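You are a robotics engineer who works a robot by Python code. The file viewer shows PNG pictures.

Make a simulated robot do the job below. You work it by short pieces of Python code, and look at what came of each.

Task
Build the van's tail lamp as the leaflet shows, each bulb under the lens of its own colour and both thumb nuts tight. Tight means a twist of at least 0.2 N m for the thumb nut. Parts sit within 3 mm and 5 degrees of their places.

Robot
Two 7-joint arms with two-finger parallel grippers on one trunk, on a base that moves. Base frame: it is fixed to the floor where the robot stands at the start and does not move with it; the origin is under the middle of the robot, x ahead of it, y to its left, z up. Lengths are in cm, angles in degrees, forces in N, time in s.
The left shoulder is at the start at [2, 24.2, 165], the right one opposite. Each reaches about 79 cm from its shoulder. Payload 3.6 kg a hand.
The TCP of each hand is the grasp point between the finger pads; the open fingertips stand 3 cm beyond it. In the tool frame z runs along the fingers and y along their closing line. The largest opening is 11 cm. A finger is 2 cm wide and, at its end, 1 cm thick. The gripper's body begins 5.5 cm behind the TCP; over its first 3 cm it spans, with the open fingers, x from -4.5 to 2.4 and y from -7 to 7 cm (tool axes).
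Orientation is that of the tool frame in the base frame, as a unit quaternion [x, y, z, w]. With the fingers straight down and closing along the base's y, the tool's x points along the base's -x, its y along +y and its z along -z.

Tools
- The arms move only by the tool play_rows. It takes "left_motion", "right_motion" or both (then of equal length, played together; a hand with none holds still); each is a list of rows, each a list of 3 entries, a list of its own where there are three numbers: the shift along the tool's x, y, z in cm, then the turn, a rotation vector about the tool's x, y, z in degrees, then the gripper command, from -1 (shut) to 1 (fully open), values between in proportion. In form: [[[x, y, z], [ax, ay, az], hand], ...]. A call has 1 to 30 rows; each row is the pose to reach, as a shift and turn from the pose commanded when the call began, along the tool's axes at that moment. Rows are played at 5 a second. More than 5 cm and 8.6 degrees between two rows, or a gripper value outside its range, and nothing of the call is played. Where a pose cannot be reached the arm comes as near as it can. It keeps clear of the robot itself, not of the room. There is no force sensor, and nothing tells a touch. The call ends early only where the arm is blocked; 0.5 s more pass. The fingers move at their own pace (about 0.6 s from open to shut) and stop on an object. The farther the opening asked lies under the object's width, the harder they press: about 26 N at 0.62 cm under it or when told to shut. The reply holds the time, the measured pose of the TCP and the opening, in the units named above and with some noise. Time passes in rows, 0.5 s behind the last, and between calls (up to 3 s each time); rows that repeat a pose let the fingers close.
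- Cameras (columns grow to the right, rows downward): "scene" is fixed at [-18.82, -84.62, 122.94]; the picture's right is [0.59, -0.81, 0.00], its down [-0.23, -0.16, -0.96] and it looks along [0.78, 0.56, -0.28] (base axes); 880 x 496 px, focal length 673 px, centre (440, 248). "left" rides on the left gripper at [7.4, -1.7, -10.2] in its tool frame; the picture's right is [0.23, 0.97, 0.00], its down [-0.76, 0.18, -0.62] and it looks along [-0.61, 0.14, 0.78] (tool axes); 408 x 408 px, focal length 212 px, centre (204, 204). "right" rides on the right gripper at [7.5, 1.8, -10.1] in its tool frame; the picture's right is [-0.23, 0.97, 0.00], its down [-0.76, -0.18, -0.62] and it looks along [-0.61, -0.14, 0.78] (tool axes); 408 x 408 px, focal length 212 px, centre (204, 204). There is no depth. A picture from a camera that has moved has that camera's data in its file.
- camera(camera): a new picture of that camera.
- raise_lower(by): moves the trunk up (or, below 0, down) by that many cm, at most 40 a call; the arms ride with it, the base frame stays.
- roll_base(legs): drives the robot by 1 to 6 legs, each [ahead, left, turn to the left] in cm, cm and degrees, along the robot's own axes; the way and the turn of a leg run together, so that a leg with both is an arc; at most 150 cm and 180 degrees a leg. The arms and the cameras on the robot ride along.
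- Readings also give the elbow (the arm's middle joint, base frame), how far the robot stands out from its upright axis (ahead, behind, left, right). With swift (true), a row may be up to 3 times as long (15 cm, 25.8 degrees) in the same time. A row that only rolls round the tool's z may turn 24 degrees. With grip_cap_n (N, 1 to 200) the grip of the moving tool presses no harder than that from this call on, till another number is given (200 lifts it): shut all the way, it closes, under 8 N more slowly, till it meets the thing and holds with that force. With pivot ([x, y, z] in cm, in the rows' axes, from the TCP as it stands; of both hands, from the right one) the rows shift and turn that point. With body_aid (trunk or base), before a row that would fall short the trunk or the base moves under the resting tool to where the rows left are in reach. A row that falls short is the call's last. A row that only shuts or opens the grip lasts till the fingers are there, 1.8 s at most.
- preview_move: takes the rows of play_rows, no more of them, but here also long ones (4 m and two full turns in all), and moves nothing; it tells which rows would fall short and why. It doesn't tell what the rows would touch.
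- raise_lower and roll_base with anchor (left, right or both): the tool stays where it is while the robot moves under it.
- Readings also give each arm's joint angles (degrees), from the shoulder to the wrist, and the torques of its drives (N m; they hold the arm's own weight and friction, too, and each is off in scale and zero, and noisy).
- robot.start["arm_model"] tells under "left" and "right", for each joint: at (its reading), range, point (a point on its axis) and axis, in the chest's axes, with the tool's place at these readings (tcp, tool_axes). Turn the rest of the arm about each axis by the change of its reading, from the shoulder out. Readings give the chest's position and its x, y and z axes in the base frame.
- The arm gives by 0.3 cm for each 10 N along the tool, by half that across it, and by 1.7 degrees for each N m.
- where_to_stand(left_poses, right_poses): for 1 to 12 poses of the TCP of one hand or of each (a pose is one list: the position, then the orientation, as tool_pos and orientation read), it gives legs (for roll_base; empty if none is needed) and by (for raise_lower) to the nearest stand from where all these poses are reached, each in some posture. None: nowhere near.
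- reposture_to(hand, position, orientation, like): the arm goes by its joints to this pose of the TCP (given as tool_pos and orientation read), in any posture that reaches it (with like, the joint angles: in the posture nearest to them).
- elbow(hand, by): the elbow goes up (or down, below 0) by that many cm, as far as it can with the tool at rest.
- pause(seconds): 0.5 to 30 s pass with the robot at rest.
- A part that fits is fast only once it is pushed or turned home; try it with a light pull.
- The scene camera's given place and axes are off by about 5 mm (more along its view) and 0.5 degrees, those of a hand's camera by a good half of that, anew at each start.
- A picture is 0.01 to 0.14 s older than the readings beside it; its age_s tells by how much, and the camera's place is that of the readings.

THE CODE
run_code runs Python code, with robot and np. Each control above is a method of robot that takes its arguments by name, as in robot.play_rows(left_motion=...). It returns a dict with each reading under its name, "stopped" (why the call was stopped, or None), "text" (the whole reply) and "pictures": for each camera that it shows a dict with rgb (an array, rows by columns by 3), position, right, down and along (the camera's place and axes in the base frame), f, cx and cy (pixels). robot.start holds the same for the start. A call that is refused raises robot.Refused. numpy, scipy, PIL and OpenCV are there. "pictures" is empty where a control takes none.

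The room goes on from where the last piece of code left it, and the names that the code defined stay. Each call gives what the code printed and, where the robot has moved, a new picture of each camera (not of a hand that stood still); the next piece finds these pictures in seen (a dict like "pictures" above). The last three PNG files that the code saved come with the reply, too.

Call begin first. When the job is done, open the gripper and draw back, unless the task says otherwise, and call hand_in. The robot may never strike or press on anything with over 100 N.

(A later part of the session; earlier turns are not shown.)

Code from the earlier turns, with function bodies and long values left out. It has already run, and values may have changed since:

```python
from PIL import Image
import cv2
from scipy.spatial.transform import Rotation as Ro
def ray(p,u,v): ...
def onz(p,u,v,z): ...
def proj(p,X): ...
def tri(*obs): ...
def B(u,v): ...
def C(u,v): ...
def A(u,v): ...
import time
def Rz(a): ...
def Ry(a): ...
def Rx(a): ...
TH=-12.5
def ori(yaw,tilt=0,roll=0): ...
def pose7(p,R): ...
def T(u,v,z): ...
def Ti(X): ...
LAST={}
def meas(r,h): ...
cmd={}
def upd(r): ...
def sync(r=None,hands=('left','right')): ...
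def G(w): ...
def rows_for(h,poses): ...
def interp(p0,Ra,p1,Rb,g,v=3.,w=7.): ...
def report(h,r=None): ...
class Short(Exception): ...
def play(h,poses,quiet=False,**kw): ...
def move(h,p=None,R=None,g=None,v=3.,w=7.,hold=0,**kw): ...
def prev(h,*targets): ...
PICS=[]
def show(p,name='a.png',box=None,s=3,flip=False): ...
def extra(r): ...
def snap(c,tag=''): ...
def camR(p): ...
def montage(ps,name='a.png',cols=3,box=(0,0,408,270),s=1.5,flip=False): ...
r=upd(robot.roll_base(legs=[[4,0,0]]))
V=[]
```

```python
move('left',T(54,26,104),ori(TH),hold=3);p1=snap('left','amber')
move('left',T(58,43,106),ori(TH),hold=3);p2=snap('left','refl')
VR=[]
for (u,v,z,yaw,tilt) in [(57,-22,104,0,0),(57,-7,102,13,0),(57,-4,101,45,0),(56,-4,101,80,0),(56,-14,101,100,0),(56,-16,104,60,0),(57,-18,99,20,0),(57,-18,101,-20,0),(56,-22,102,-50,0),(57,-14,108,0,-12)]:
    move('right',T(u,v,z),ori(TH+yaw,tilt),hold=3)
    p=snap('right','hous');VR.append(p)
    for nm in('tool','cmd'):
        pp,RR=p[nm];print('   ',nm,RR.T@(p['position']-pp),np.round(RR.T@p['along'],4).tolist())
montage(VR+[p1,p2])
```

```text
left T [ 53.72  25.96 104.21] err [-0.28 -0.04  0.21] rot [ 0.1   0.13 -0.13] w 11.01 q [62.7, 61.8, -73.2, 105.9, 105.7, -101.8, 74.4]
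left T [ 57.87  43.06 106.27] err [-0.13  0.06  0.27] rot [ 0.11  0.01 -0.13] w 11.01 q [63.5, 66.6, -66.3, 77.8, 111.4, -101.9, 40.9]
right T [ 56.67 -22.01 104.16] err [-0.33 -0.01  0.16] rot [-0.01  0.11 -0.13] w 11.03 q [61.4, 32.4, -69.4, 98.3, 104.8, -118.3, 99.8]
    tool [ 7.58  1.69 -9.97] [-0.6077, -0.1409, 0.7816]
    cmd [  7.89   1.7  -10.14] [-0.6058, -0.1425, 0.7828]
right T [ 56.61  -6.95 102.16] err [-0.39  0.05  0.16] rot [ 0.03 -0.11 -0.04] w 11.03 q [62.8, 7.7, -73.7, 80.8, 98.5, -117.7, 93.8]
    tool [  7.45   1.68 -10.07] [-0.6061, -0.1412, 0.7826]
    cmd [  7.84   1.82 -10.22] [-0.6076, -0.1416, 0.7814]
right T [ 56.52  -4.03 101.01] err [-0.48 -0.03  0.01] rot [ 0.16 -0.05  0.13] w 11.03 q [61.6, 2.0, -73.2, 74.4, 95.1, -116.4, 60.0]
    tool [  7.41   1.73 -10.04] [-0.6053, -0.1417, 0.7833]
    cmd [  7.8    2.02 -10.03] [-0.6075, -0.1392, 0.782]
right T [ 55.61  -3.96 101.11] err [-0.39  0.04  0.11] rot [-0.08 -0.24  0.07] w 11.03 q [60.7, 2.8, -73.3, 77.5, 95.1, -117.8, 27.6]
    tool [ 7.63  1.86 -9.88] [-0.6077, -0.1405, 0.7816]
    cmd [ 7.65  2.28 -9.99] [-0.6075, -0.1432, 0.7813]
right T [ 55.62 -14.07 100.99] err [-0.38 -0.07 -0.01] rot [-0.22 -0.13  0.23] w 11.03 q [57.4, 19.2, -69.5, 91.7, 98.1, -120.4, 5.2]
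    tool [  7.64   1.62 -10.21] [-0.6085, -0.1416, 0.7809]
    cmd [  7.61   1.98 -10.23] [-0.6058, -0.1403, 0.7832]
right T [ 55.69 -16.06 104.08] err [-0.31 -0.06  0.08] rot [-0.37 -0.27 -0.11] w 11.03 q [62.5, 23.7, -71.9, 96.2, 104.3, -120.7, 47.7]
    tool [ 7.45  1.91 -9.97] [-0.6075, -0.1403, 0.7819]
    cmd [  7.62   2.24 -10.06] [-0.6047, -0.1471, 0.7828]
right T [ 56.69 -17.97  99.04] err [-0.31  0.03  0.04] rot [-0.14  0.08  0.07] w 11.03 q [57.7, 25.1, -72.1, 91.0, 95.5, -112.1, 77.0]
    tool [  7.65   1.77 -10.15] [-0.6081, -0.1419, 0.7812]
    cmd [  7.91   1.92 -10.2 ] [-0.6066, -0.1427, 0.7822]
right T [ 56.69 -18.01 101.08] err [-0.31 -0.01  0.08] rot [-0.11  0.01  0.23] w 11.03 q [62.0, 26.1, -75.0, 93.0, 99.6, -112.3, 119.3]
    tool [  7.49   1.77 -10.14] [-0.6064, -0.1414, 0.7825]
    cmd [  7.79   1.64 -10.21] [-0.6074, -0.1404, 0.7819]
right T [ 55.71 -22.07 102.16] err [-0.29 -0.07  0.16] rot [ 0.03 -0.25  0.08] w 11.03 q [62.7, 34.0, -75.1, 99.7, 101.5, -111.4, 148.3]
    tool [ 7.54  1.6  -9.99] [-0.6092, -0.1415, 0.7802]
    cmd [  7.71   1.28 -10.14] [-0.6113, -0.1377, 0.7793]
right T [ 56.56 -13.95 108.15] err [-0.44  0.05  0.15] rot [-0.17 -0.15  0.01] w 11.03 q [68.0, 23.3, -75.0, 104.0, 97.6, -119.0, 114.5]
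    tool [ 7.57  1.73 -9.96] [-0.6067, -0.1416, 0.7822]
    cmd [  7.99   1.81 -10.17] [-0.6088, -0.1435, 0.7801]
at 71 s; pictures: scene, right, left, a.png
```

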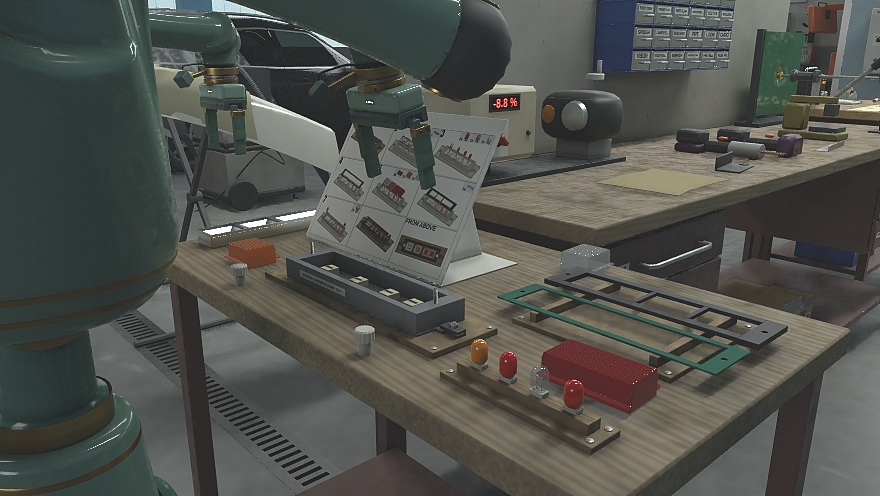

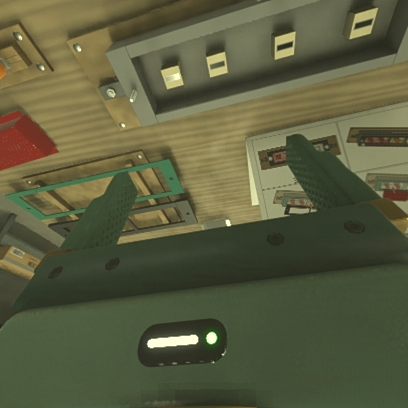

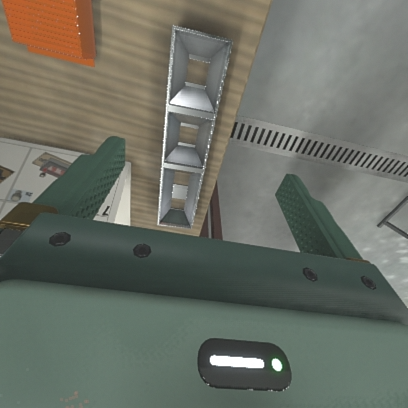

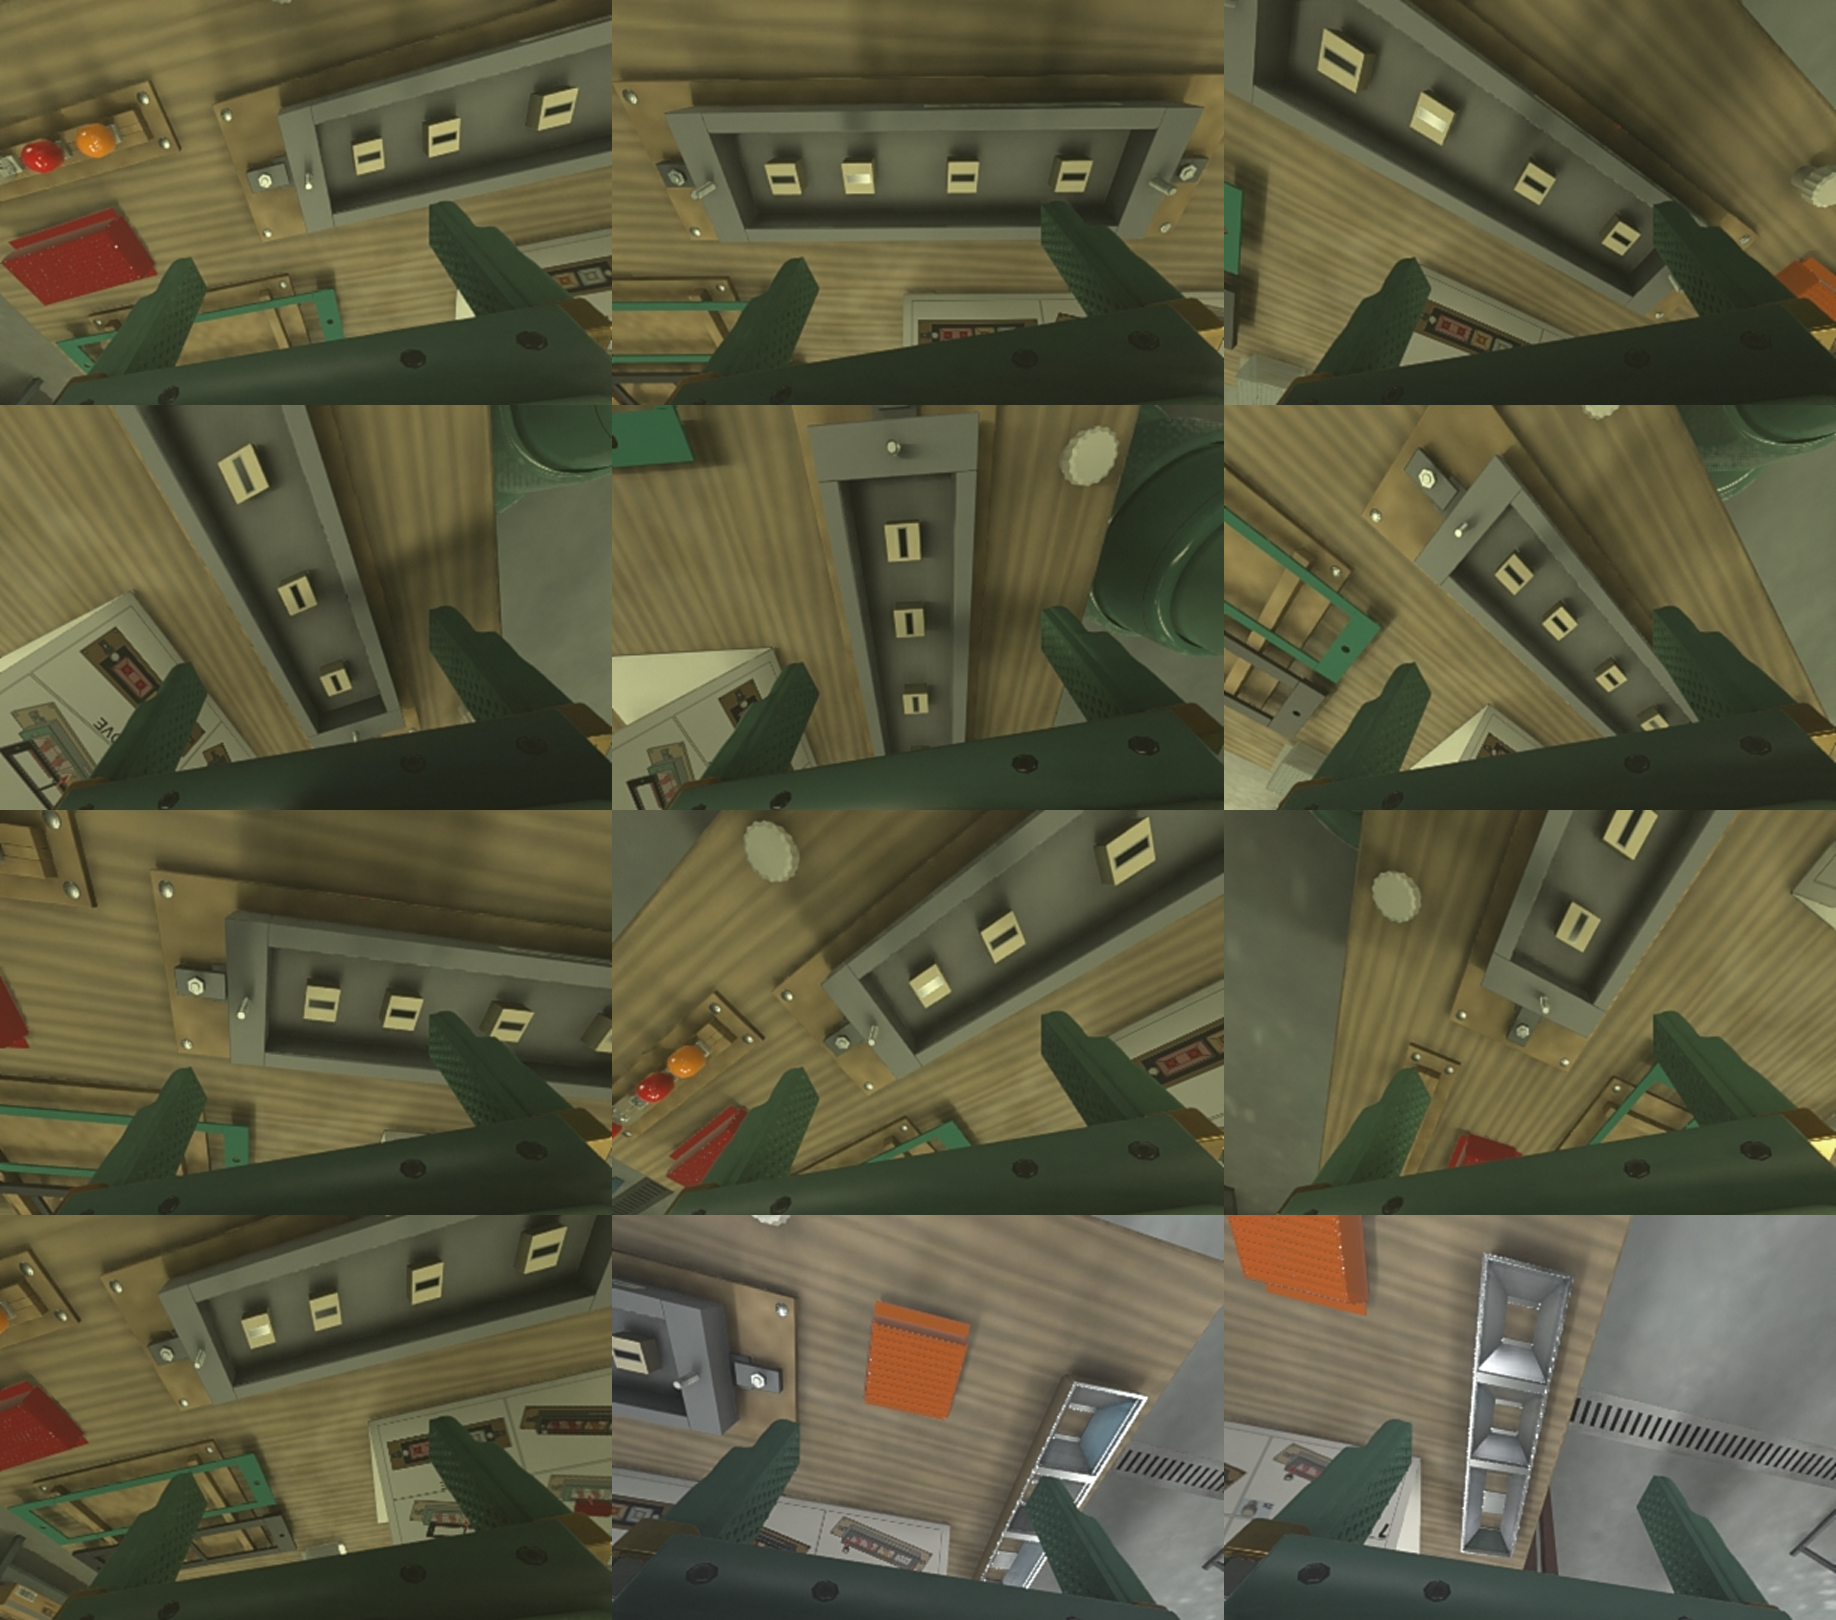

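```python
from scipy.optimize import least_squares
from scipy.ndimage import map_coordinates, gaussian_filter
# gripper masks (open)
MASK={}
m=np.ones((408,408),np.uint8)
cv2.fillPoly(m,[np.array([(0,205),(36,196),(78,151),(92,150),(106,133),(128,135),(128,166),(104,218),(296,249),(274,196),(284,171),(302,172),(316,197),(326,198),(364,254),(408,280),(408,408),(0,408)])],0);MASK['left']=m
m=np.ones((408,408),np.uint8)
cv2.fillPoly(m,[np.array([(0,290),(42,248),(56,246),(88,196),(101,192),(114,170),(131,168),(141,193),(121,240),(312,206),(283,166),(283,133),(304,131),(319,148),(335,148),(383,196),(408,196),(408,408),(0,408)])],0);MASK['right']=m
p=V[0]
for nm,(x,y) in {'s1':(158,175),'s2':(235,175),'s3':(341,175),'s4':(453,175)}.items():
    pass
def M(p,x,y,ox=0,oy=0,s=1.5): return (p,(x-ox)/s,(y-oy)/s)
for obs in [[M(V[0],158,175),M(V[1],833,235,612),M(V[2],1508,265,1224),M(V[8],1314,846,1224,810)],
            [M(V[0],235,175),M(V[1],890,197,612),M(V[2],1534,204,1224),M(V[8],1396,869,1224,810)],
            [M(V[0],341,175),M(V[1],988,135,612),M(V[2],1586,89,1224),M(V[8],1499,898,1224,810)],
            [M(V[0],453,175),M(V[1],1121,48,612),M(V[3],325,516,0,405),M(V[8],1600,925,1224,810)],
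            [M(V[0],583,106),M(V[5],1650,502,1224,405),M(V[4],978,420,612,405)],
            [M(V[0],524,238),M(V[5],1638,652,1224,405),M(V[4],1060,538,612,405)],
            [M(V[0],35,106),M(V[2],1440,308,1224,0)],
            [M(V[0],535,128),M(V[5],1605,533,1224,405),M(V[3],270,427,0,405)],
            [M(V[0],80,128),M(V[2],1462,290,1224,0)],
            [M(V[5],1724,451,1224,405),M(V[8],1767,866,1224,810),M(V[6],474,998,0,810)],
            ]:
    X,e=tri(*obs);print(Ti(X),np.array(e).ravel())
```

```text
[ 57.27 -18.68  84.92] [-0.63 -0.25 -0.74 -0.13 -0.21  0.16  1.83  1.61]
[ 57.08 -12.14  85.47] [-0.33 -0.31 -0.39  0.18 -0.79  0.89  1.97  1.35]
[56.86 -3.59 86.44] [ 0.08  0.54 -1.06  0.47 -2.7   1.41  2.19  2.02]
[56.55  4.73 87.36] [-0.18  0.44 -2.3   1.5  -2.44 -1.05  0.27  1.98]
[51.93 11.11 88.7 ] [-0.31  0.42 -0.22  1.26 -0.69 -1.47]
[60.87 11.07 89.08] [-0.02  0.45 -0.93  0.69  0.07 -1.6 ]
[ 52.45 -25.93  85.41] [-0.34  0.55 -0.17 -0.4 ]
[53.24  8.79 88.33] [-1.16  0.52 -0.02  1.44 -1.99 -1.42]
[ 54.11 -24.53  83.28] [ 0.31 -0.35  0.13  0.35]
[50.35 17.73 81.92] [-0.19 -0.22  0.13 -0.2  -0.13  0.37]
at 71 s; pictures: none, as the robot has not moved
```

```python
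def sockets(p):
    im=p['rgb'].astype(float);g=im.mean(2)
    th=150 if p['cam']=='left' else 125
    m=((g>th)&(im[...,0]-im[...,2]>18)&(im[...,1]>0.9*im[...,0])).astype(np.uint8)
    m=cv2.morphologyEx(m,cv2.MORPH_CLOSE,np.ones((5,5),np.uint8))
    cs,_=cv2.findContours(m,cv2.RETR_EXTERNAL,cv2.CHAIN_APPROX_NONE)
    out=[]
    for c in cs:
        h=cv2.convexHull(c);A=cv2.contourArea(h)
        if 100<A<1500:
            mm=cv2.moments(h);out.append((mm['m10']/mm['m00']+.5,mm['m01']/mm['m00']+.5,A))
    return out
for p in V+VR:
    print(p['i'],p['cam'],Ti(p['position']),[ (np.round(o[:2],1).tolist(),Ti(onz(p,o[0],o[1],88))[:2].round(2).tolist()) for o in sockets(p)])
```

```text
5 left [ 49.26  -6.36 112.24] [([302.2, 116.9], [56.34, 4.48]), ([227.5, 117.0], [56.38, -3.75]), ([156.7, 117.4], [56.45, -11.58]), ([105.5, 117.4], [56.47, -17.23])]
6 left [ 50.42  -5.15 111.31] [([147.5, 157.6], [56.63, -17.1]), ([186.0, 132.6], [56.59, -11.43]), ([250.9, 90.8], [56.55, -3.6]), ([340.3, 32.9], [56.49, 4.71])]
7 left [ 52.95  -3.24 111.35] [([189.4, 177.4], [56.83, -16.95]), ([207.0, 137.8], [56.83, -11.32]), ([240.8, 60.4], [56.79, -3.47])]
8 left [ 55.49   7.55 111.24] [([206.8, 205.9], [56.87, -11.3]), ([210.4, 155.1], [56.79, -3.53]), ([216.9, 74.0], [56.78, 4.74])]
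9 left [ 50.56   7.46 114.24] [([127.7, 208.2], [56.56, -17.02]), ([147.2, 187.0], [56.55, -11.39]), ([179.8, 151.0], [56.49, -3.58]), ([225.0, 101.6], [56.46, 4.67])]
10 left [ 49.26   4.85 109.35] [([9.5, 152.2], [56.46, -17.14]), ([57.5, 145.1], [56.33, -11.57]), ([130.0, 135.5], [56.25, -3.64]), ([209.8, 125.8], [56.25, 4.57])]
11 left [ 50.65  -0.37 111.31] [([353.2, 167.9], [51.28, 22.09]), ([210.7, 122.9], [56.4, 4.25]), ([138.3, 74.4], [56.43, -4.01]), ([48.7, 15.7], [56.54, -11.79])]
12 left [ 52.39   1.21 112.31] [([265.3, 213.6], [53.73, 24.21]), ([184.3, 91.1], [56.26, 4.21]), ([134.9, 5.4], [56.7, -3.26])]
13 left [ 47.5   -1.8  116.56] [([120.9, 202.3], [85.75, -13.0]), ([129.0, 168.0], [75.22, -10.8]), ([398.0, 105.8], [54.83, 24.14]), ([250.2, 77.3], [56.23, 4.45]), ([183.2, 59.0], [56.27, -3.79]), ([113.6, 40.0], [56.31, -11.63]), ([59.5, 25.1], [56.33, -17.28])]
16 right [ 49.11 -20.3  114.14] [([172.9, 341.5], [122.69, -48.06]), ([401.2, 201.8], [76.01, 5.07]), ([308.5, 205.6], [73.46, -9.0]), ([6.2, 111.5], [50.56, -44.4]), ([246.1, 104.5], [56.25, -17.0]), ([296.3, 91.8], [56.22, -11.44]), ([371.8, 72.7], [56.17, -3.73])]
17 right [ 48.95  -6.99 112.22] [([172.9, 341.5], [121.72, -16.6]), ([8.0, 289.9], [91.99, -49.5]), ([199.0, 222.9], [72.09, -7.83]), ([164.2, 118.9], [56.22, -11.42]), ([114.2, 119.1], [56.22, -16.96]), ([307.6, 117.9], [56.14, 4.44]), ([233.8, 118.2], [56.16, -3.71])]
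18 right [ 50.06  -8.09 111.03] [([172.7, 341.5], [113.33, 20.82]), ([133.2, 234.3], [76.63, -4.55]), ([264.8, 159.0], [55.98, 4.18]), ([400.8, 128.6], [45.46, 14.25]), ([207.1, 122.7], [56.04, -3.91]), ([138.5, 79.5], [56.1, -11.57]), ([77.6, 40.9], [56.13, -17.08])]
19 right [ 52.42 -11.14 110.99] [([172.9, 341.5], [87.85, 49.07]), ([20.3, 240.3], [90.0, 1.13]), ([224.2, 185.1], [56.04, 3.87]), ([198.3, 127.2], [56.11, -4.25]), ([162.4, 46.1], [56.14, -11.88])]
20 right [ 55.37 -21.84 111.23] [([172.9, 341.5], [67.98, 46.78]), ([202.2, 199.3], [56.55, -4.27]), ([195.7, 143.6], [56.84, -12.26]), ([193.8, 91.4], [56.61, -17.61]), ([320.4, 34.4], [45.43, -21.42])]
21 right [ 50.25 -21.48 114.06] [([172.9, 341.5], [111.13, 28.28]), ([159.0, 224.8], [73.29, -8.42]), ([258.4, 182.5], [56.04, -4.02]), ([224.2, 145.8], [56.09, -11.71]), ([193.6, 113.3], [56.14, -17.24]), ([251.4, 3.7], [45.75, -20.32])]
22 right [ 48.91 -18.9  109.2 ] [([172.8, 341.5], [112.93, -19.61]), ([341.0, 143.3], [55.97, -3.7]), ([268.7, 135.4], [56.04, -11.44]), ([214.5, 129.3], [56.08, -17.0])]
23 right [ 50.25 -13.79 111.21] [([83.2, 404.4], [152.2, -162.36]), ([172.9, 341.5], [103.85, -59.21]), ([394.5, 190.2], [77.47, -1.31]), ([212.2, 117.6], [56.42, -16.81]), ([261.0, 85.0], [56.37, -11.26]), ([105.1, 28.4], [45.31, -20.62]), ([346.4, 27.7], [56.3, -3.52])]
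24 right [ 52.03 -15.27 112.14] [([371.7, 406.5], [233.07, -132.57]), ([172.7, 341.5], [76.92, -84.86]), ([401.0, 224.7], [90.88, -22.09]), ([236.1, 78.4], [56.51, -16.86]), ([398.7, 67.3], [70.0, -8.94]), ([119.5, 58.5], [45.85, -20.46]), ([270.8, 13.6], [56.55, -11.47])]
25 right [ 47.06 -12.19 116.29] [([172.9, 341.5], [268.71, -91.29]), ([252.5, 184.4], [77.57, -8.3]), ([172.4, 77.4], [56.24, -16.9]), ([217.3, 64.7], [56.2, -11.37]), ([284.9, 45.7], [56.16, -3.66]), ([363.5, 23.5], [56.11, 4.43])]
at 71 s; pictures: none, as the robot has not moved
```

```python
CAL={'left':np.zeros(6),'right':np.zeros(6),'scene':np.zeros(6)}
def cam(p,c=None,dv=None):
    """corrected camera: position, R (cols right,down,along) in table frame"""
    c=CAL[p['cam']] if c is None else c
    if dv is None: dv=p.get('dv',np.zeros(6))
    R=camR(p);U,_,Vt=np.linalg.svd(R);R=U@Vt
    o=np.array(p['position'])+R@c[:3];R=R@Ro.from_rotvec(c[3:6],degrees=True).as_matrix()
    o=Ti(o)+dv[:3];R=Ro.from_rotvec(dv[3:],degrees=True).as_matrix()@Rz(-TH)@R
    return o,R
def PJ(p,X,c=None,dv=None,fs=1.,k1=0.):
    o,R=cam(p,c,dv);Y=(np.array(X,float)-o)@R
    xy=Y[...,:2]/Y[...,2:3]
    if k1: xy=xy*(1+k1*(xy**2).sum(-1,keepdims=True))
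    return xy*p['f']*fs+[p['cx'],p['cy']]
def RAY(p,u,v):
    o,R=cam(p);d=R@np.array([(u-p['cx'])/p['f'],(v-p['cy'])/p['f'],1]);return o,d/np.linalg.norm(d)
def ONZ(p,u,v,z):
    o,d=RAY(p,u,v);return o+d*(z-o[2])/d[2]
def TRI(*obs):
    A=np.zeros((3,3));b=np.zeros(3)
    for p,u,v in obs:
        o,d=RAY(p,u,v);Mm=np.eye(3)-np.outer(d,d);A+=Mm;b+=Mm@o
    X=np.linalg.solve(A,b)
    return X,np.array([PJ(p,X)-[u,v] for p,u,v in obs]).ravel()
def rect(a0,a1,b0,b1,z): 
    c=[(a0,b0,z),(a1,b0,z),(a1,b1,z),(a0,b1,z)];return [(c[i],c[(i+1)%4]) for i in range(4)]
def samp(segs,ns,m=0.12):
    P=[];D=[]
    for (a,b),n in zip(segs,ns):
        a=np.array(a,float);b=np.array(b,float);t=np.linspace(m,1-m,n)[:,None] if n>1 else np.array([[.5]])
        P.append(a+(b-a)*t);D.append(np.repeat([(b-a)/np.linalg.norm(b-a)],n,0))
    return np.vstack(P),np.vstack(D)
def findedges(p,P,D,rng=3.,mask=None,minG=4.,pol=None,chan=None):
    im=p['rgb'].astype(float)
    if chan is not None: im=(im@np.array(chan,float))[...,None]
    uv=PJ(p,P);t=PJ(p,P+0.05*D)-uv;t/=np.linalg.norm(t,axis=1,keepdims=True);n=np.stack([-t[:,1],t[:,0]],1)
    o,R=cam(p);ok=((P-o)@R[:,2]>1)
    H,W=im.shape[:2]
    ok&=(uv[:,0]>rng+2)&(uv[:,0]<W-rng-2)&(uv[:,1]>rng+2)&(uv[:,1]<H-rng-2)
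    if mask is None and p['cam'] in MASK: mask=MASK[p['cam']]
    if mask is not None:
        mk=cv2.erode(mask,np.ones((5,5),np.uint8))
        ok&=mk[np.clip(uv[:,1].astype(int),0,H-1),np.clip(uv[:,0].astype(int),0,W-1)]>0
    s=np.arange(-rng-1,rng+1.01,0.25)
    prof=0
    for dt in(-1,0,1):
        xy=uv[:,None,:]+s[None,:,None]*n[:,None,:]+dt*t[:,None,:]-0.5
        prof=prof+np.stack([map_coordinates(im[...,c],[xy[...,1],xy[...,0]],order=1,mode='nearest') for c in range(im.shape[2])],-1)/3
    from scipy.ndimage import gaussian_filter1d
    gr=gaussian_filter1d(prof,2.0,axis=1,order=1,mode='nearest')*4
    g=np.sqrt((gr**2).mean(-1)) if pol is None else np.maximum(gr.mean(-1)*np.array(pol).reshape(-1,1),0)
    g=g[:,4:-4];ss=s[4:-4]
    k=(g*np.exp(-0.5*(ss/(rng*1.0))**2)).argmax(1);ar=np.arange(len(k))
    for _ in range(4):
        k=np.clip(k,1,len(ss)-2);k=k+(g[ar,k+1]>g[ar,k]).astype(int)-((g[ar,k-1]>g[ar,k])&~(g[ar,k+1]>g[ar,k])).astype(int)
    ok&=(k>0)&(k<len(ss)-1);k=np.clip(k,1,len(ss)-2)
    a,b,c=g[ar,k-1],g[ar,k],g[ar,k+1];den=a-2*b+c;off=np.where(den<0,0.5*(a-c)/np.where(den<0,den,-1),0)
    ok&=b>minG
    return ok,uv+n*(ss[k]+0.25*off)[:,None],n
def draw(p,segs,box=None,s=4,col=(0,255,255),pts=None,flip=False):
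    im=p['rgb'];box=box or(0,0,im.shape[1],im.shape[0] if p['cam']=='scene' else 270)
    im=cv2.resize(np.ascontiguousarray(im[box[1]:box[3],box[0]:box[2]]),None,fx=s,fy=s,interpolation=cv2.INTER_CUBIC)
    o,R=cam(p)
    for a,b in segs:
        ab=np.array([a,b],float)
        if ((ab-o)@R[:,2]).min()<1: continue
        q=((PJ(p,ab)-box[:2])*s-0.5)*16
        if np.abs(q).max()<1e7: cv2.line(im,tuple(int(x) for x in q[0]),tuple(int(x) for x in q[1]),col,1,cv2.LINE_AA,4)
    if pts is not None:
        for q in pts:
            q=((np.array(q)-box[:2])*s-0.5)*16;cv2.circle(im,tuple(int(x) for x in q),24,(255,0,255),-1,cv2.LINE_AA,4)
    return np.ascontiguousarray(im[::-1,::-1]) if flip else im
def save(ims,name='a.png',cols=2):
    if not isinstance(ims,list): ims=[ims];cols=1
    H=max(i.shape[0] for i in ims);W=max(i.shape[1] for i in ims)
    ims=[np.pad(i,((0,H-i.shape[0]),(0,W-i.shape[1]),(0,0))) for i in ims]
    while len(ims)%cols: ims.append(np.zeros_like(ims[0]))
    Image.fromarray(np.vstack([np.hstack(ims[i:i+cols]) for i in range(0,len(ims),cols)])).save(name)
def place(segs,c,yaw):
    R=Rz(yaw);return [(R@np.array(a,float)+c,R@np.array(b,float)+c) for a,b in segs]
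# first: socket centres only
SV=[-17.1,-11.5,-3.7,4.4];obs=[]
for p in V+VR:
    for o in sockets(p):
        X=Ti(onz(p,o[0],o[1],88))
        for k in range(4):
            if abs(X[0]-56.35)<.7 and abs(X[1]-SV[k])<.7 and 15<o[0]<393 and o[1]>15: obs.append((p,k,o[:2]))
def f(x):
    c={'left':x[:6],'right':x[6:12]}
    return np.r_[np.concatenate([PJ(p,[x[12+2*k],x[13+2*k],x[20]],c[p['cam']])-uv for p,k,uv in obs]),x[:12]*1.0]
x0=np.r_[np.zeros(12),np.array([[56.35,v] for v in SV]).ravel(),88]
s=least_squares(f,x0,loss='soft_l1',f_scale=.4);print(s.x,np.median(np.abs(s.fun)))
CAL['left']=s.x[:6].copy();CAL['right']=s.x[6:12].copy()
for q in [M(V[0],583,106),M(V[0],524,238),M(V[0],35,106),M(V[0],535,128),M(V[0],80,128),M(V[0],502,226)]: print(ONZ(*q,90.3))
```

```text
[ -0.22  -0.08   0.49  -0.13   0.19   0.09  -0.3    0.5    0.35   0.44  -0.01   0.24  56.71 -17.26  56.7  -11.65  56.65  -3.84  56.61   4.38  87.68] 0.33298467574469726
[51.96  9.51 90.3 ]
[60.31  9.73 90.3 ]
[ 52.08 -22.1   90.3 ]
[53.09  7.25 90.3 ]
[ 53.19 -20.01  90.3 ]
[59.37  7.72 90.3 ]
at 71 s; pictures: none, as the robot has not moved
```

```python
# housing params: u0,v0,yaw,ztop,ow,ol,iw,il,zs,sw,sl,s1..s4,zb,bw,bl,slotw,slotl
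HP=np.array([56.65,-6.4,0.2,89.6,4.4,16.5,3.2,14.2,87.7,1.1,1.0,-10.9,-5.25,2.55,10.8,85.5,6.,21.,0.3,0.8])
def hsegs(h,slots=False):
    u0,v0,yaw,zt,ow,ol,iw,il,zs,sw,sl,s1,s2,s3,s4,zb,bw,bl,tw,tl=h
    S=rect(-ow,ow,-ol,ol,zt)+rect(-iw,iw,-il,il,zt)
    for s in(s1,s2,s3,s4): S+=rect(-sw,sw,s-sl,s+sl,zs)
    S+=rect(-bw,bw,-bl,bl,zb)
    if slots:
        for s in(s1,s2,s3,s4): S+=rect(-tw,tw,s-tl,s+tl,zs)
    return place(S,np.array([u0,v0,0]),yaw)
for obs in [[M(V[0],583,106),M(V[5],1650,502,1224,405),M(V[4],978,420,612,405),M(VR[1],1203,108,612),M(V[6],430,993,0,810)],
            [M(V[0],524,238),M(V[5],1638,652,1224,405),M(V[4],1060,538,612,405),M(V[6],352,1092,0,810)],
            [M(V[0],35,106),M(V[2],1440,308,1224,0),M(VR[4],978,412,612,405),M(VR[5],1498,456,1224,405),M(VR[6],226,918,0,810)],
            [M(VR[4],808,426,612,405),M(VR[5],1416,563,1224,405),M(VR[6],230,1063,0,810),M(V[2],1532,336,1224,0)],
            [M(V[0],535,128),M(V[5],1605,533,1224,405),M(V[3],270,427,0,405)],
            [M(VR[4],839,479,612,405),M(VR[5],1449,577,1224,405),M(VR[6],266,1043,0,810)],
            [M(V[5],1724,451,1224,405),M(V[8],1767,866,1224,810),M(V[6],474,998,0,810),M(V[7],1012,1034,612,810)],
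            [M(VR[6],152,871,0,810),M(VR[0],214,105),M(VR[7],774,993,612,810),M(VR[8],1451,1020,1224,810)],
            [M(VR[5],1363,518,1224,405),M(VR[7],867,1098,612,810),M(VR[8],1570,1072,1224,810)],
            ]:
    X,e=TRI(*obs);print(X,e)
save([draw(p,hsegs(HP),s=2) for p in(V[0],V[4],VR[4],VR[6])])
```

```text
[52.14 10.72 88.7 ] [ 0.11 -0.02 -1.28  1.36  0.08  0.03 -0.51 -1.3   1.07  1.06]
[60.99 10.76 89.11] [ 0.79  0.57 -1.06  1.42  1.46 -0.72  0.27 -2.2 ]
[ 52.34 -23.11  88.72] [ 1.83  0.98 -1.7  -0.14  1.22  0.53 -2.59 -0.6   1.33  1.33]
[ 61.37 -23.08  88.65] [ 0.47  0.36 -2.49 -0.41  1.97  0.47 -1.03 -0.42]
[53.34  8.43 88.49] [ 0.47 -0.66 -0.86  0.75  0.09 -0.88]
[ 60.64 -20.71  86.75] [-0.23  0.14  0.   -2.87  1.56  2.21]
[50.57 16.55 83.67] [-0.46  0.22  0.11 -0.19  0.86 -0.16 -0.62  0.06]
[ 50.85 -28.12  85.72] [-0.92  0.95  0.2   0.55 -0.99 -0.75  0.26 -0.87]
[ 61.96 -27.31  87.41] [-0.03  0.27  0.03 -0.24 -0.13  0.21]
at 71 s; pictures: a.png
```

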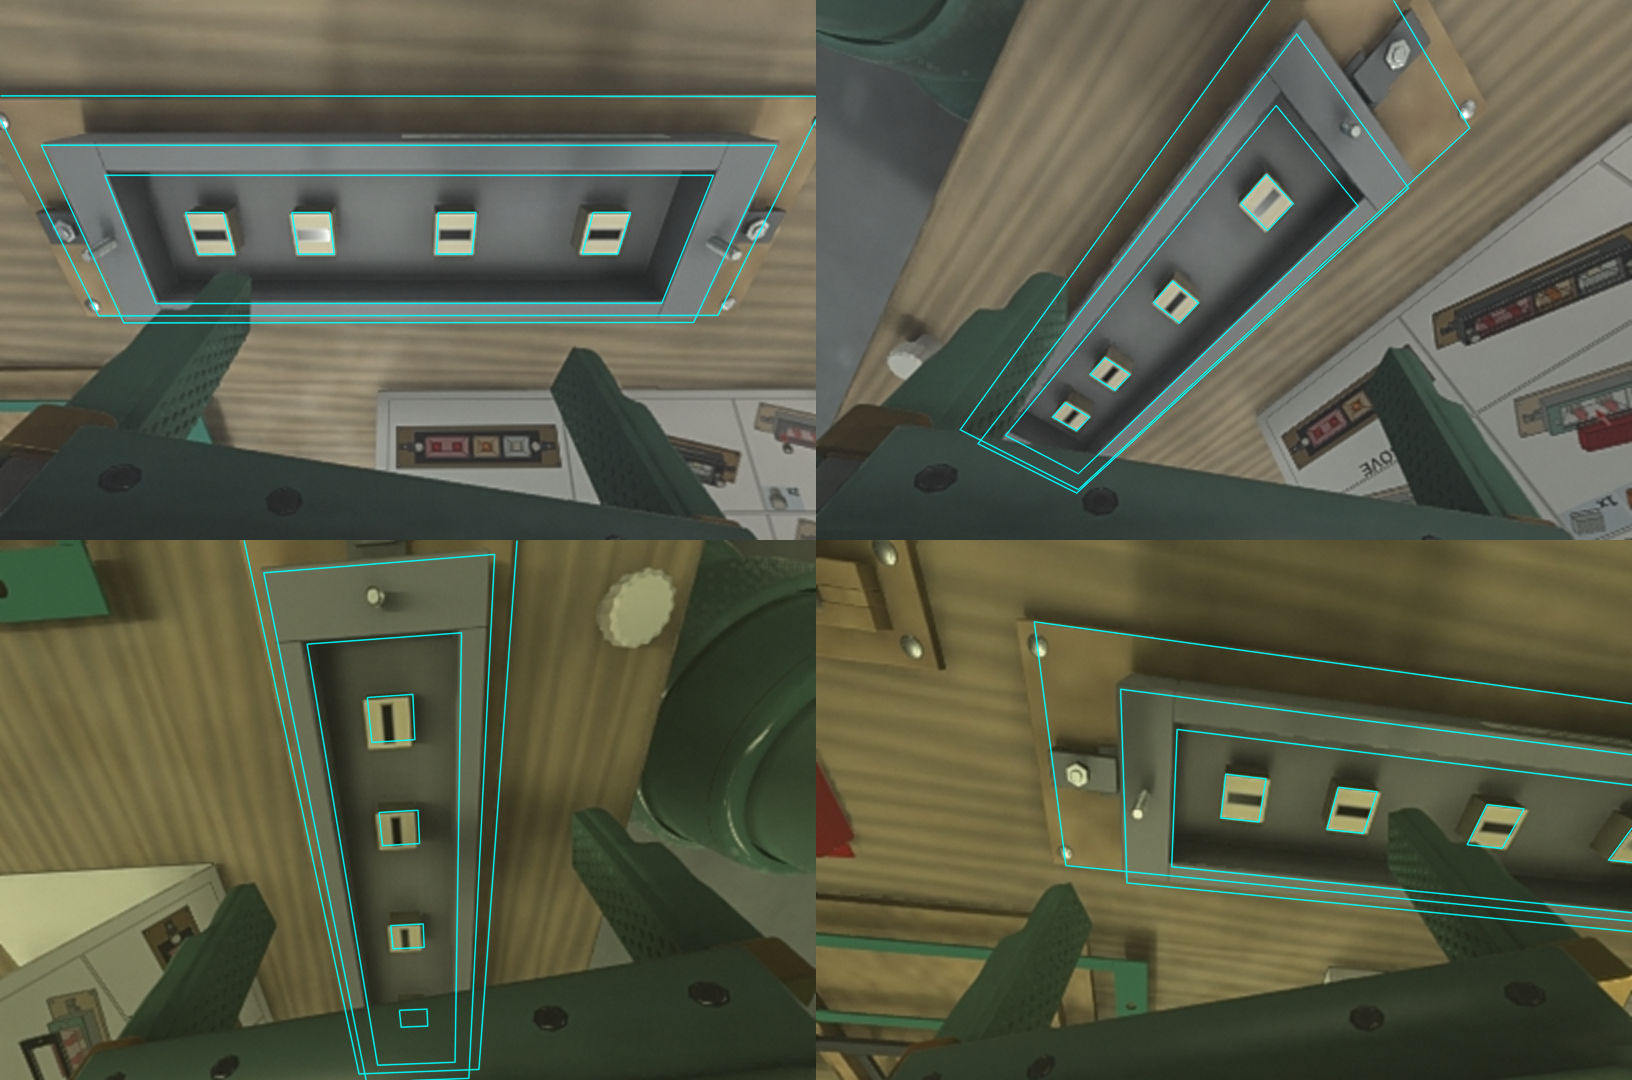

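```python
HP=np.array([56.7,-6.25,0.2,89.0,4.45,16.8,3.25,14.5,87.7,1.1,1.0,-11.0,-5.4,2.4,10.65,85.3,6.,22.,0.3,0.8])
VV=V+VR+[PICS[14]]
print([p['i'] for p in VV],PICS[14]['tag'])
NS=[6,24,6,24]*2+[3]*16+[8,0,8,24]
def hsamp(h):
    S=hsegs(h);return samp([s for s,n in zip(S,NS) if n],[n for n in NS if n])
from scipy.sparse import lil_matrix
def bundle(VV,rng,sp=0.1,sr=0.15,freeF=False):
    global HP
    P,D=hsamp(HP);E=[]
    for p in VV:
        ok,q,n=findedges(p,P,D,rng,minG=3);E.append((ok,q[ok],n[ok]))
    def f(x):
        h=np.r_[x[:18],HP[18:]];P,_=hsamp(h);c={'left':x[18:24],'right':x[24:30]};res=[]
        for i,(p,(ok,q,n)) in enumerate(zip(VV,E)):
            res.append(((PJ(p,P[ok],c[p['cam']],x[32+6*i:38+6*i],1+x[30]*freeF*.01,x[31]*freeF*.01)-q)*n).sum(1))
        e=np.concatenate(res)/0.5
        e=np.sign(e)*np.sqrt(np.log1p(e**2))
        pr=np.r_[(x[18:30].reshape(2,6)/[.3,.3,.3,.3,.3,.3]).ravel(),x[30:32]*.1,(x[32:].reshape(-1,6)/[sp,sp,sp,sr,sr,sr]).ravel()]
        return np.r_[e,pr]
    x0=np.r_[HP[:18],CAL['left'],CAL['right'],0,0,np.concatenate([p.get('dv',np.zeros(6)) for p in VV])]
    s=least_squares(f,x0,max_nfev=12);x=s.x
    HP=np.r_[x[:18],HP[18:]];CAL['left']=x[18:24].copy();CAL['right']=x[24:30].copy()
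    for i,p in enumerate(VV): p['dv']=x[32+6*i:38+6*i].copy()
    ne=sum(e[0].sum() for e in E)
    print('n',ne,'med',np.median(np.abs(s.fun[:ne]))*.5,'HP',HP,'\n',CAL,x[30:32])
t=time.time()
for rng in(4,3,2): bundle(VV,rng)
print(time.time()-t)
for p in VV:
    pp,RR=p['tool'];off=p['position']-pp-RR@({'left':[7.36,-1.78,-10.12],'right':[7.53,1.75,-10.07]}[p['cam']])
    print(p['i'],p['dv'],Ti(off))
save([draw(p,hsegs(HP),s=2) for p in(V[0],V[4],VR[4],VR[6])])
```

```text
[5, 6, 7, 8, 9, 10, 11, 12, 13, 16, 17, 18, 19, 20, 21, 22, 23, 24, 25, 14] amber
n 2659 med 0.13248497207957954 HP [ 56.63  -6.21   0.29  89.18   4.49  16.97   3.37  14.61  87.95   1.11   1.1  -11.01  -5.41   2.37  10.58  85.75   6.    21.94   0.3    0.8 ] 
 {'left': array([-0.24, -0.02,  0.28, -0.23,  0.19,  0.1 ]), 'right': array([-0.13,  0.36,  0.04, -0.11, -0.16,  0.03]), 'scene': array([0., 0., 0., 0., 0., 0.])} [0. 0.]
n 2665 med 0.12559139948894166 HP [ 56.63  -6.21   0.29  89.17   4.49  16.98   3.37  14.62  87.94   1.11   1.1  -11.02  -5.41   2.37  10.58  85.74   5.99  21.95   0.3    0.8 ] 
 {'left': array([-0.24, -0.01,  0.28, -0.2 ,  0.19,  0.1 ]), 'right': array([-0.14,  0.37,  0.03, -0.09, -0.16,  0.03]), 'scene': array([0., 0., 0., 0., 0., 0.])} [0. 0.]
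n 2661 med 0.12386358710280881 HP [ 56.63  -6.21   0.28  89.17   4.49  16.97   3.37  14.61  87.94   1.11   1.1  -11.01  -5.41   2.38  10.58  85.74   5.99  21.95   0.3    0.8 ] 
 {'left': array([-0.24, -0.01,  0.29, -0.2 ,  0.18,  0.1 ]), 'right': array([-0.14,  0.37,  0.03, -0.09, -0.16,  0.04]), 'scene': array([0., 0., 0., 0., 0., 0.])} [ 0. -0.]
26.929382801055908
5 [-0.05  0.08  0.02  0.02 -0.02 -0.06] [ 0.04 -0.1  -0.16]
6 [-0.03  0.04 -0.04  0.01  0.06 -0.07] [ 0.05 -0.13  0.12]
7 [-0.12 -0.01 -0.02 -0.05  0.02  0.01] [0.18 0.06 0.  ]
8 [-0.07 -0.06  0.03 -0.02 -0.04  0.03] [ 0.02  0.09 -0.  ]
9 [ 0.03 -0.    0.01 -0.    0.    0.02] [ 0.03 -0.05 -0.02]
10 [ 0.09 -0.01 -0.05 -0.05 -0.09 -0.02] [-0.12 -0.05  0.06]
11 [-0.09  0.09  0.03  0.03  0.07  0.08] [ 0.2  -0.18 -0.03]
12 [ 0.06 -0.02  0.07 -0.03 -0.01  0.01] [0.03 0.02 0.05]
13 [-0.01  0.01 -0.01  0.01 -0.   -0.01] [-0.   -0.01 -0.01]
16 [-0.    0.03 -0.01  0.01 -0.05  0.05] [-0.05 -0.06 -0.1 ]
17 [-0.02  0.04 -0.04 -0.   -0.01 -0.05] [ 0.1  -0.05  0.01]
18 [ 0.03 -0.02  0.1  -0.02 -0.04  0.01] [ 0.1   0.07 -0.03]
19 [ 0.09 -0.04  0.1   0.05 -0.06 -0.  ] [-0.13 -0.08 -0.19]
20 [-0.13  0.01 -0.06 -0.11  0.03  0.02] [ 0.15 -0.09  0.14]
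21 [ 0.04 -0.1   0.08 -0.13  0.03 -0.06] [-0.1   0.15 -0.1 ]
22 [ 0.1  -0.06 -0.11 -0.06 -0.11  0.04] [-0.12 -0.02  0.08]
23 [-0.03 -0.02 -0.06  0.04 -0.02 -0.09] [0.05 0.   0.07]
24 [ 0.09  0.07 -0.02  0.05 -0.06 -0.  ] [-0.12 -0.09 -0.08]
25 [ 0.01 -0.    0.05  0.02 -0.02  0.05] [-0.01 -0.02 -0.11]
14 [ 0.02 -0.02 -0.06  0.05  0.02  0.03] [ 0.06 -0.04  0.05]
at 71 s; pictures: a.png
```

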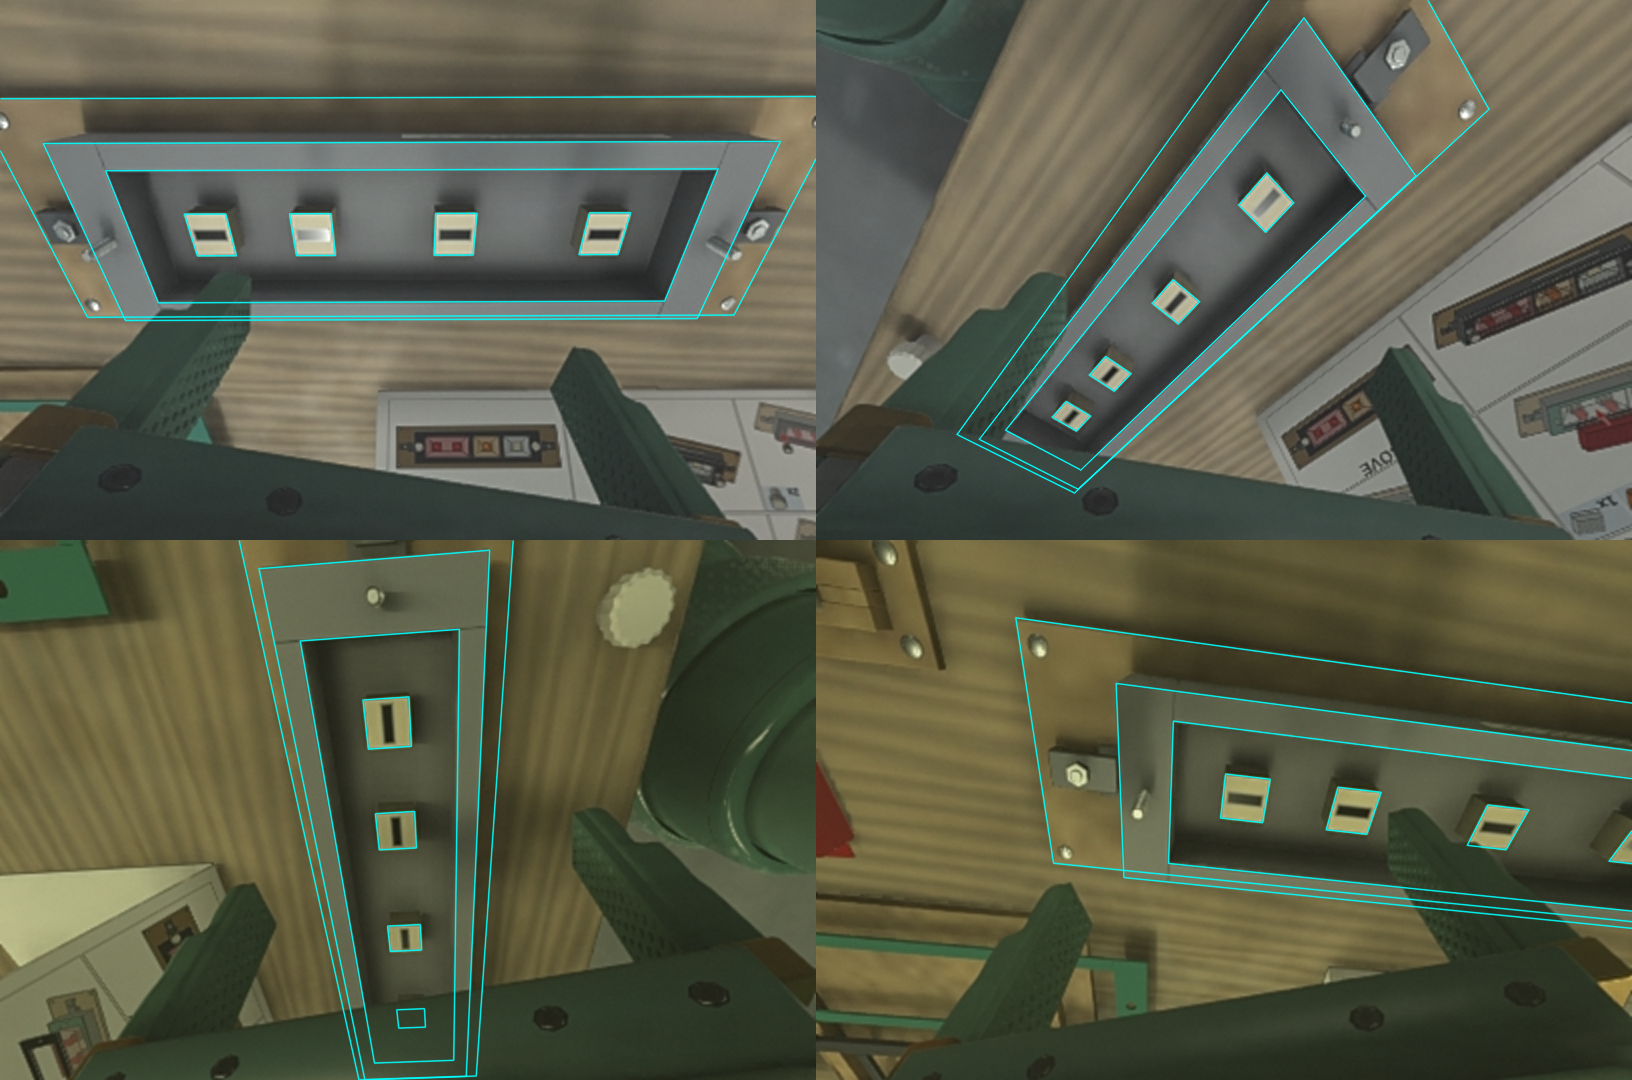

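```python
FG={'left':[],'right':[]}
move('right',T(52,-35,104),ori(TH))
move('left',T(46,28,103),ori(TH))
for h in('left','right'):
    for w in(8,5,3,1.5,0):
        move(h,g=G(w),hold=3,quiet=True);p=snap(h,'finger');FG[h].append(p);print(h,w,p['w'])
    move(h,g=1,hold=3,quiet=True);p=snap(h,'finger');FG[h].append(p)
montage(FG['left'],'a.png',3,(60,100,360,270),2)
montage(FG['right'],'b.png',3,(60,100,360,270),2)
```

```text
right T [ 51.61 -35.07 104.08] err [-0.39 -0.07  0.08] rot [ 0.04 -0.34 -0.02] w 11.03 q [55.6, 57.2, -66.4, 112.9, 104.1, -109.0, 86.6]
left T [ 45.8   27.98 103.18] err [-0.2  -0.02  0.18] rot [ 0.37 -0.19 -0.13] w 11.01 q [54.0, 74.7, -72.1, 121.5, 99.5, -94.3, 75.5]
left 8 7.98
left 5 4.99
left 3 3.01
left 1.5 1.5
left 0 0.0
right 8 8.01
right 5 5.02
right 3 3.01
right 1.5 1.51
right 0 0.02
at 90 s; pictures: scene, right, left, a.png, b.png
```

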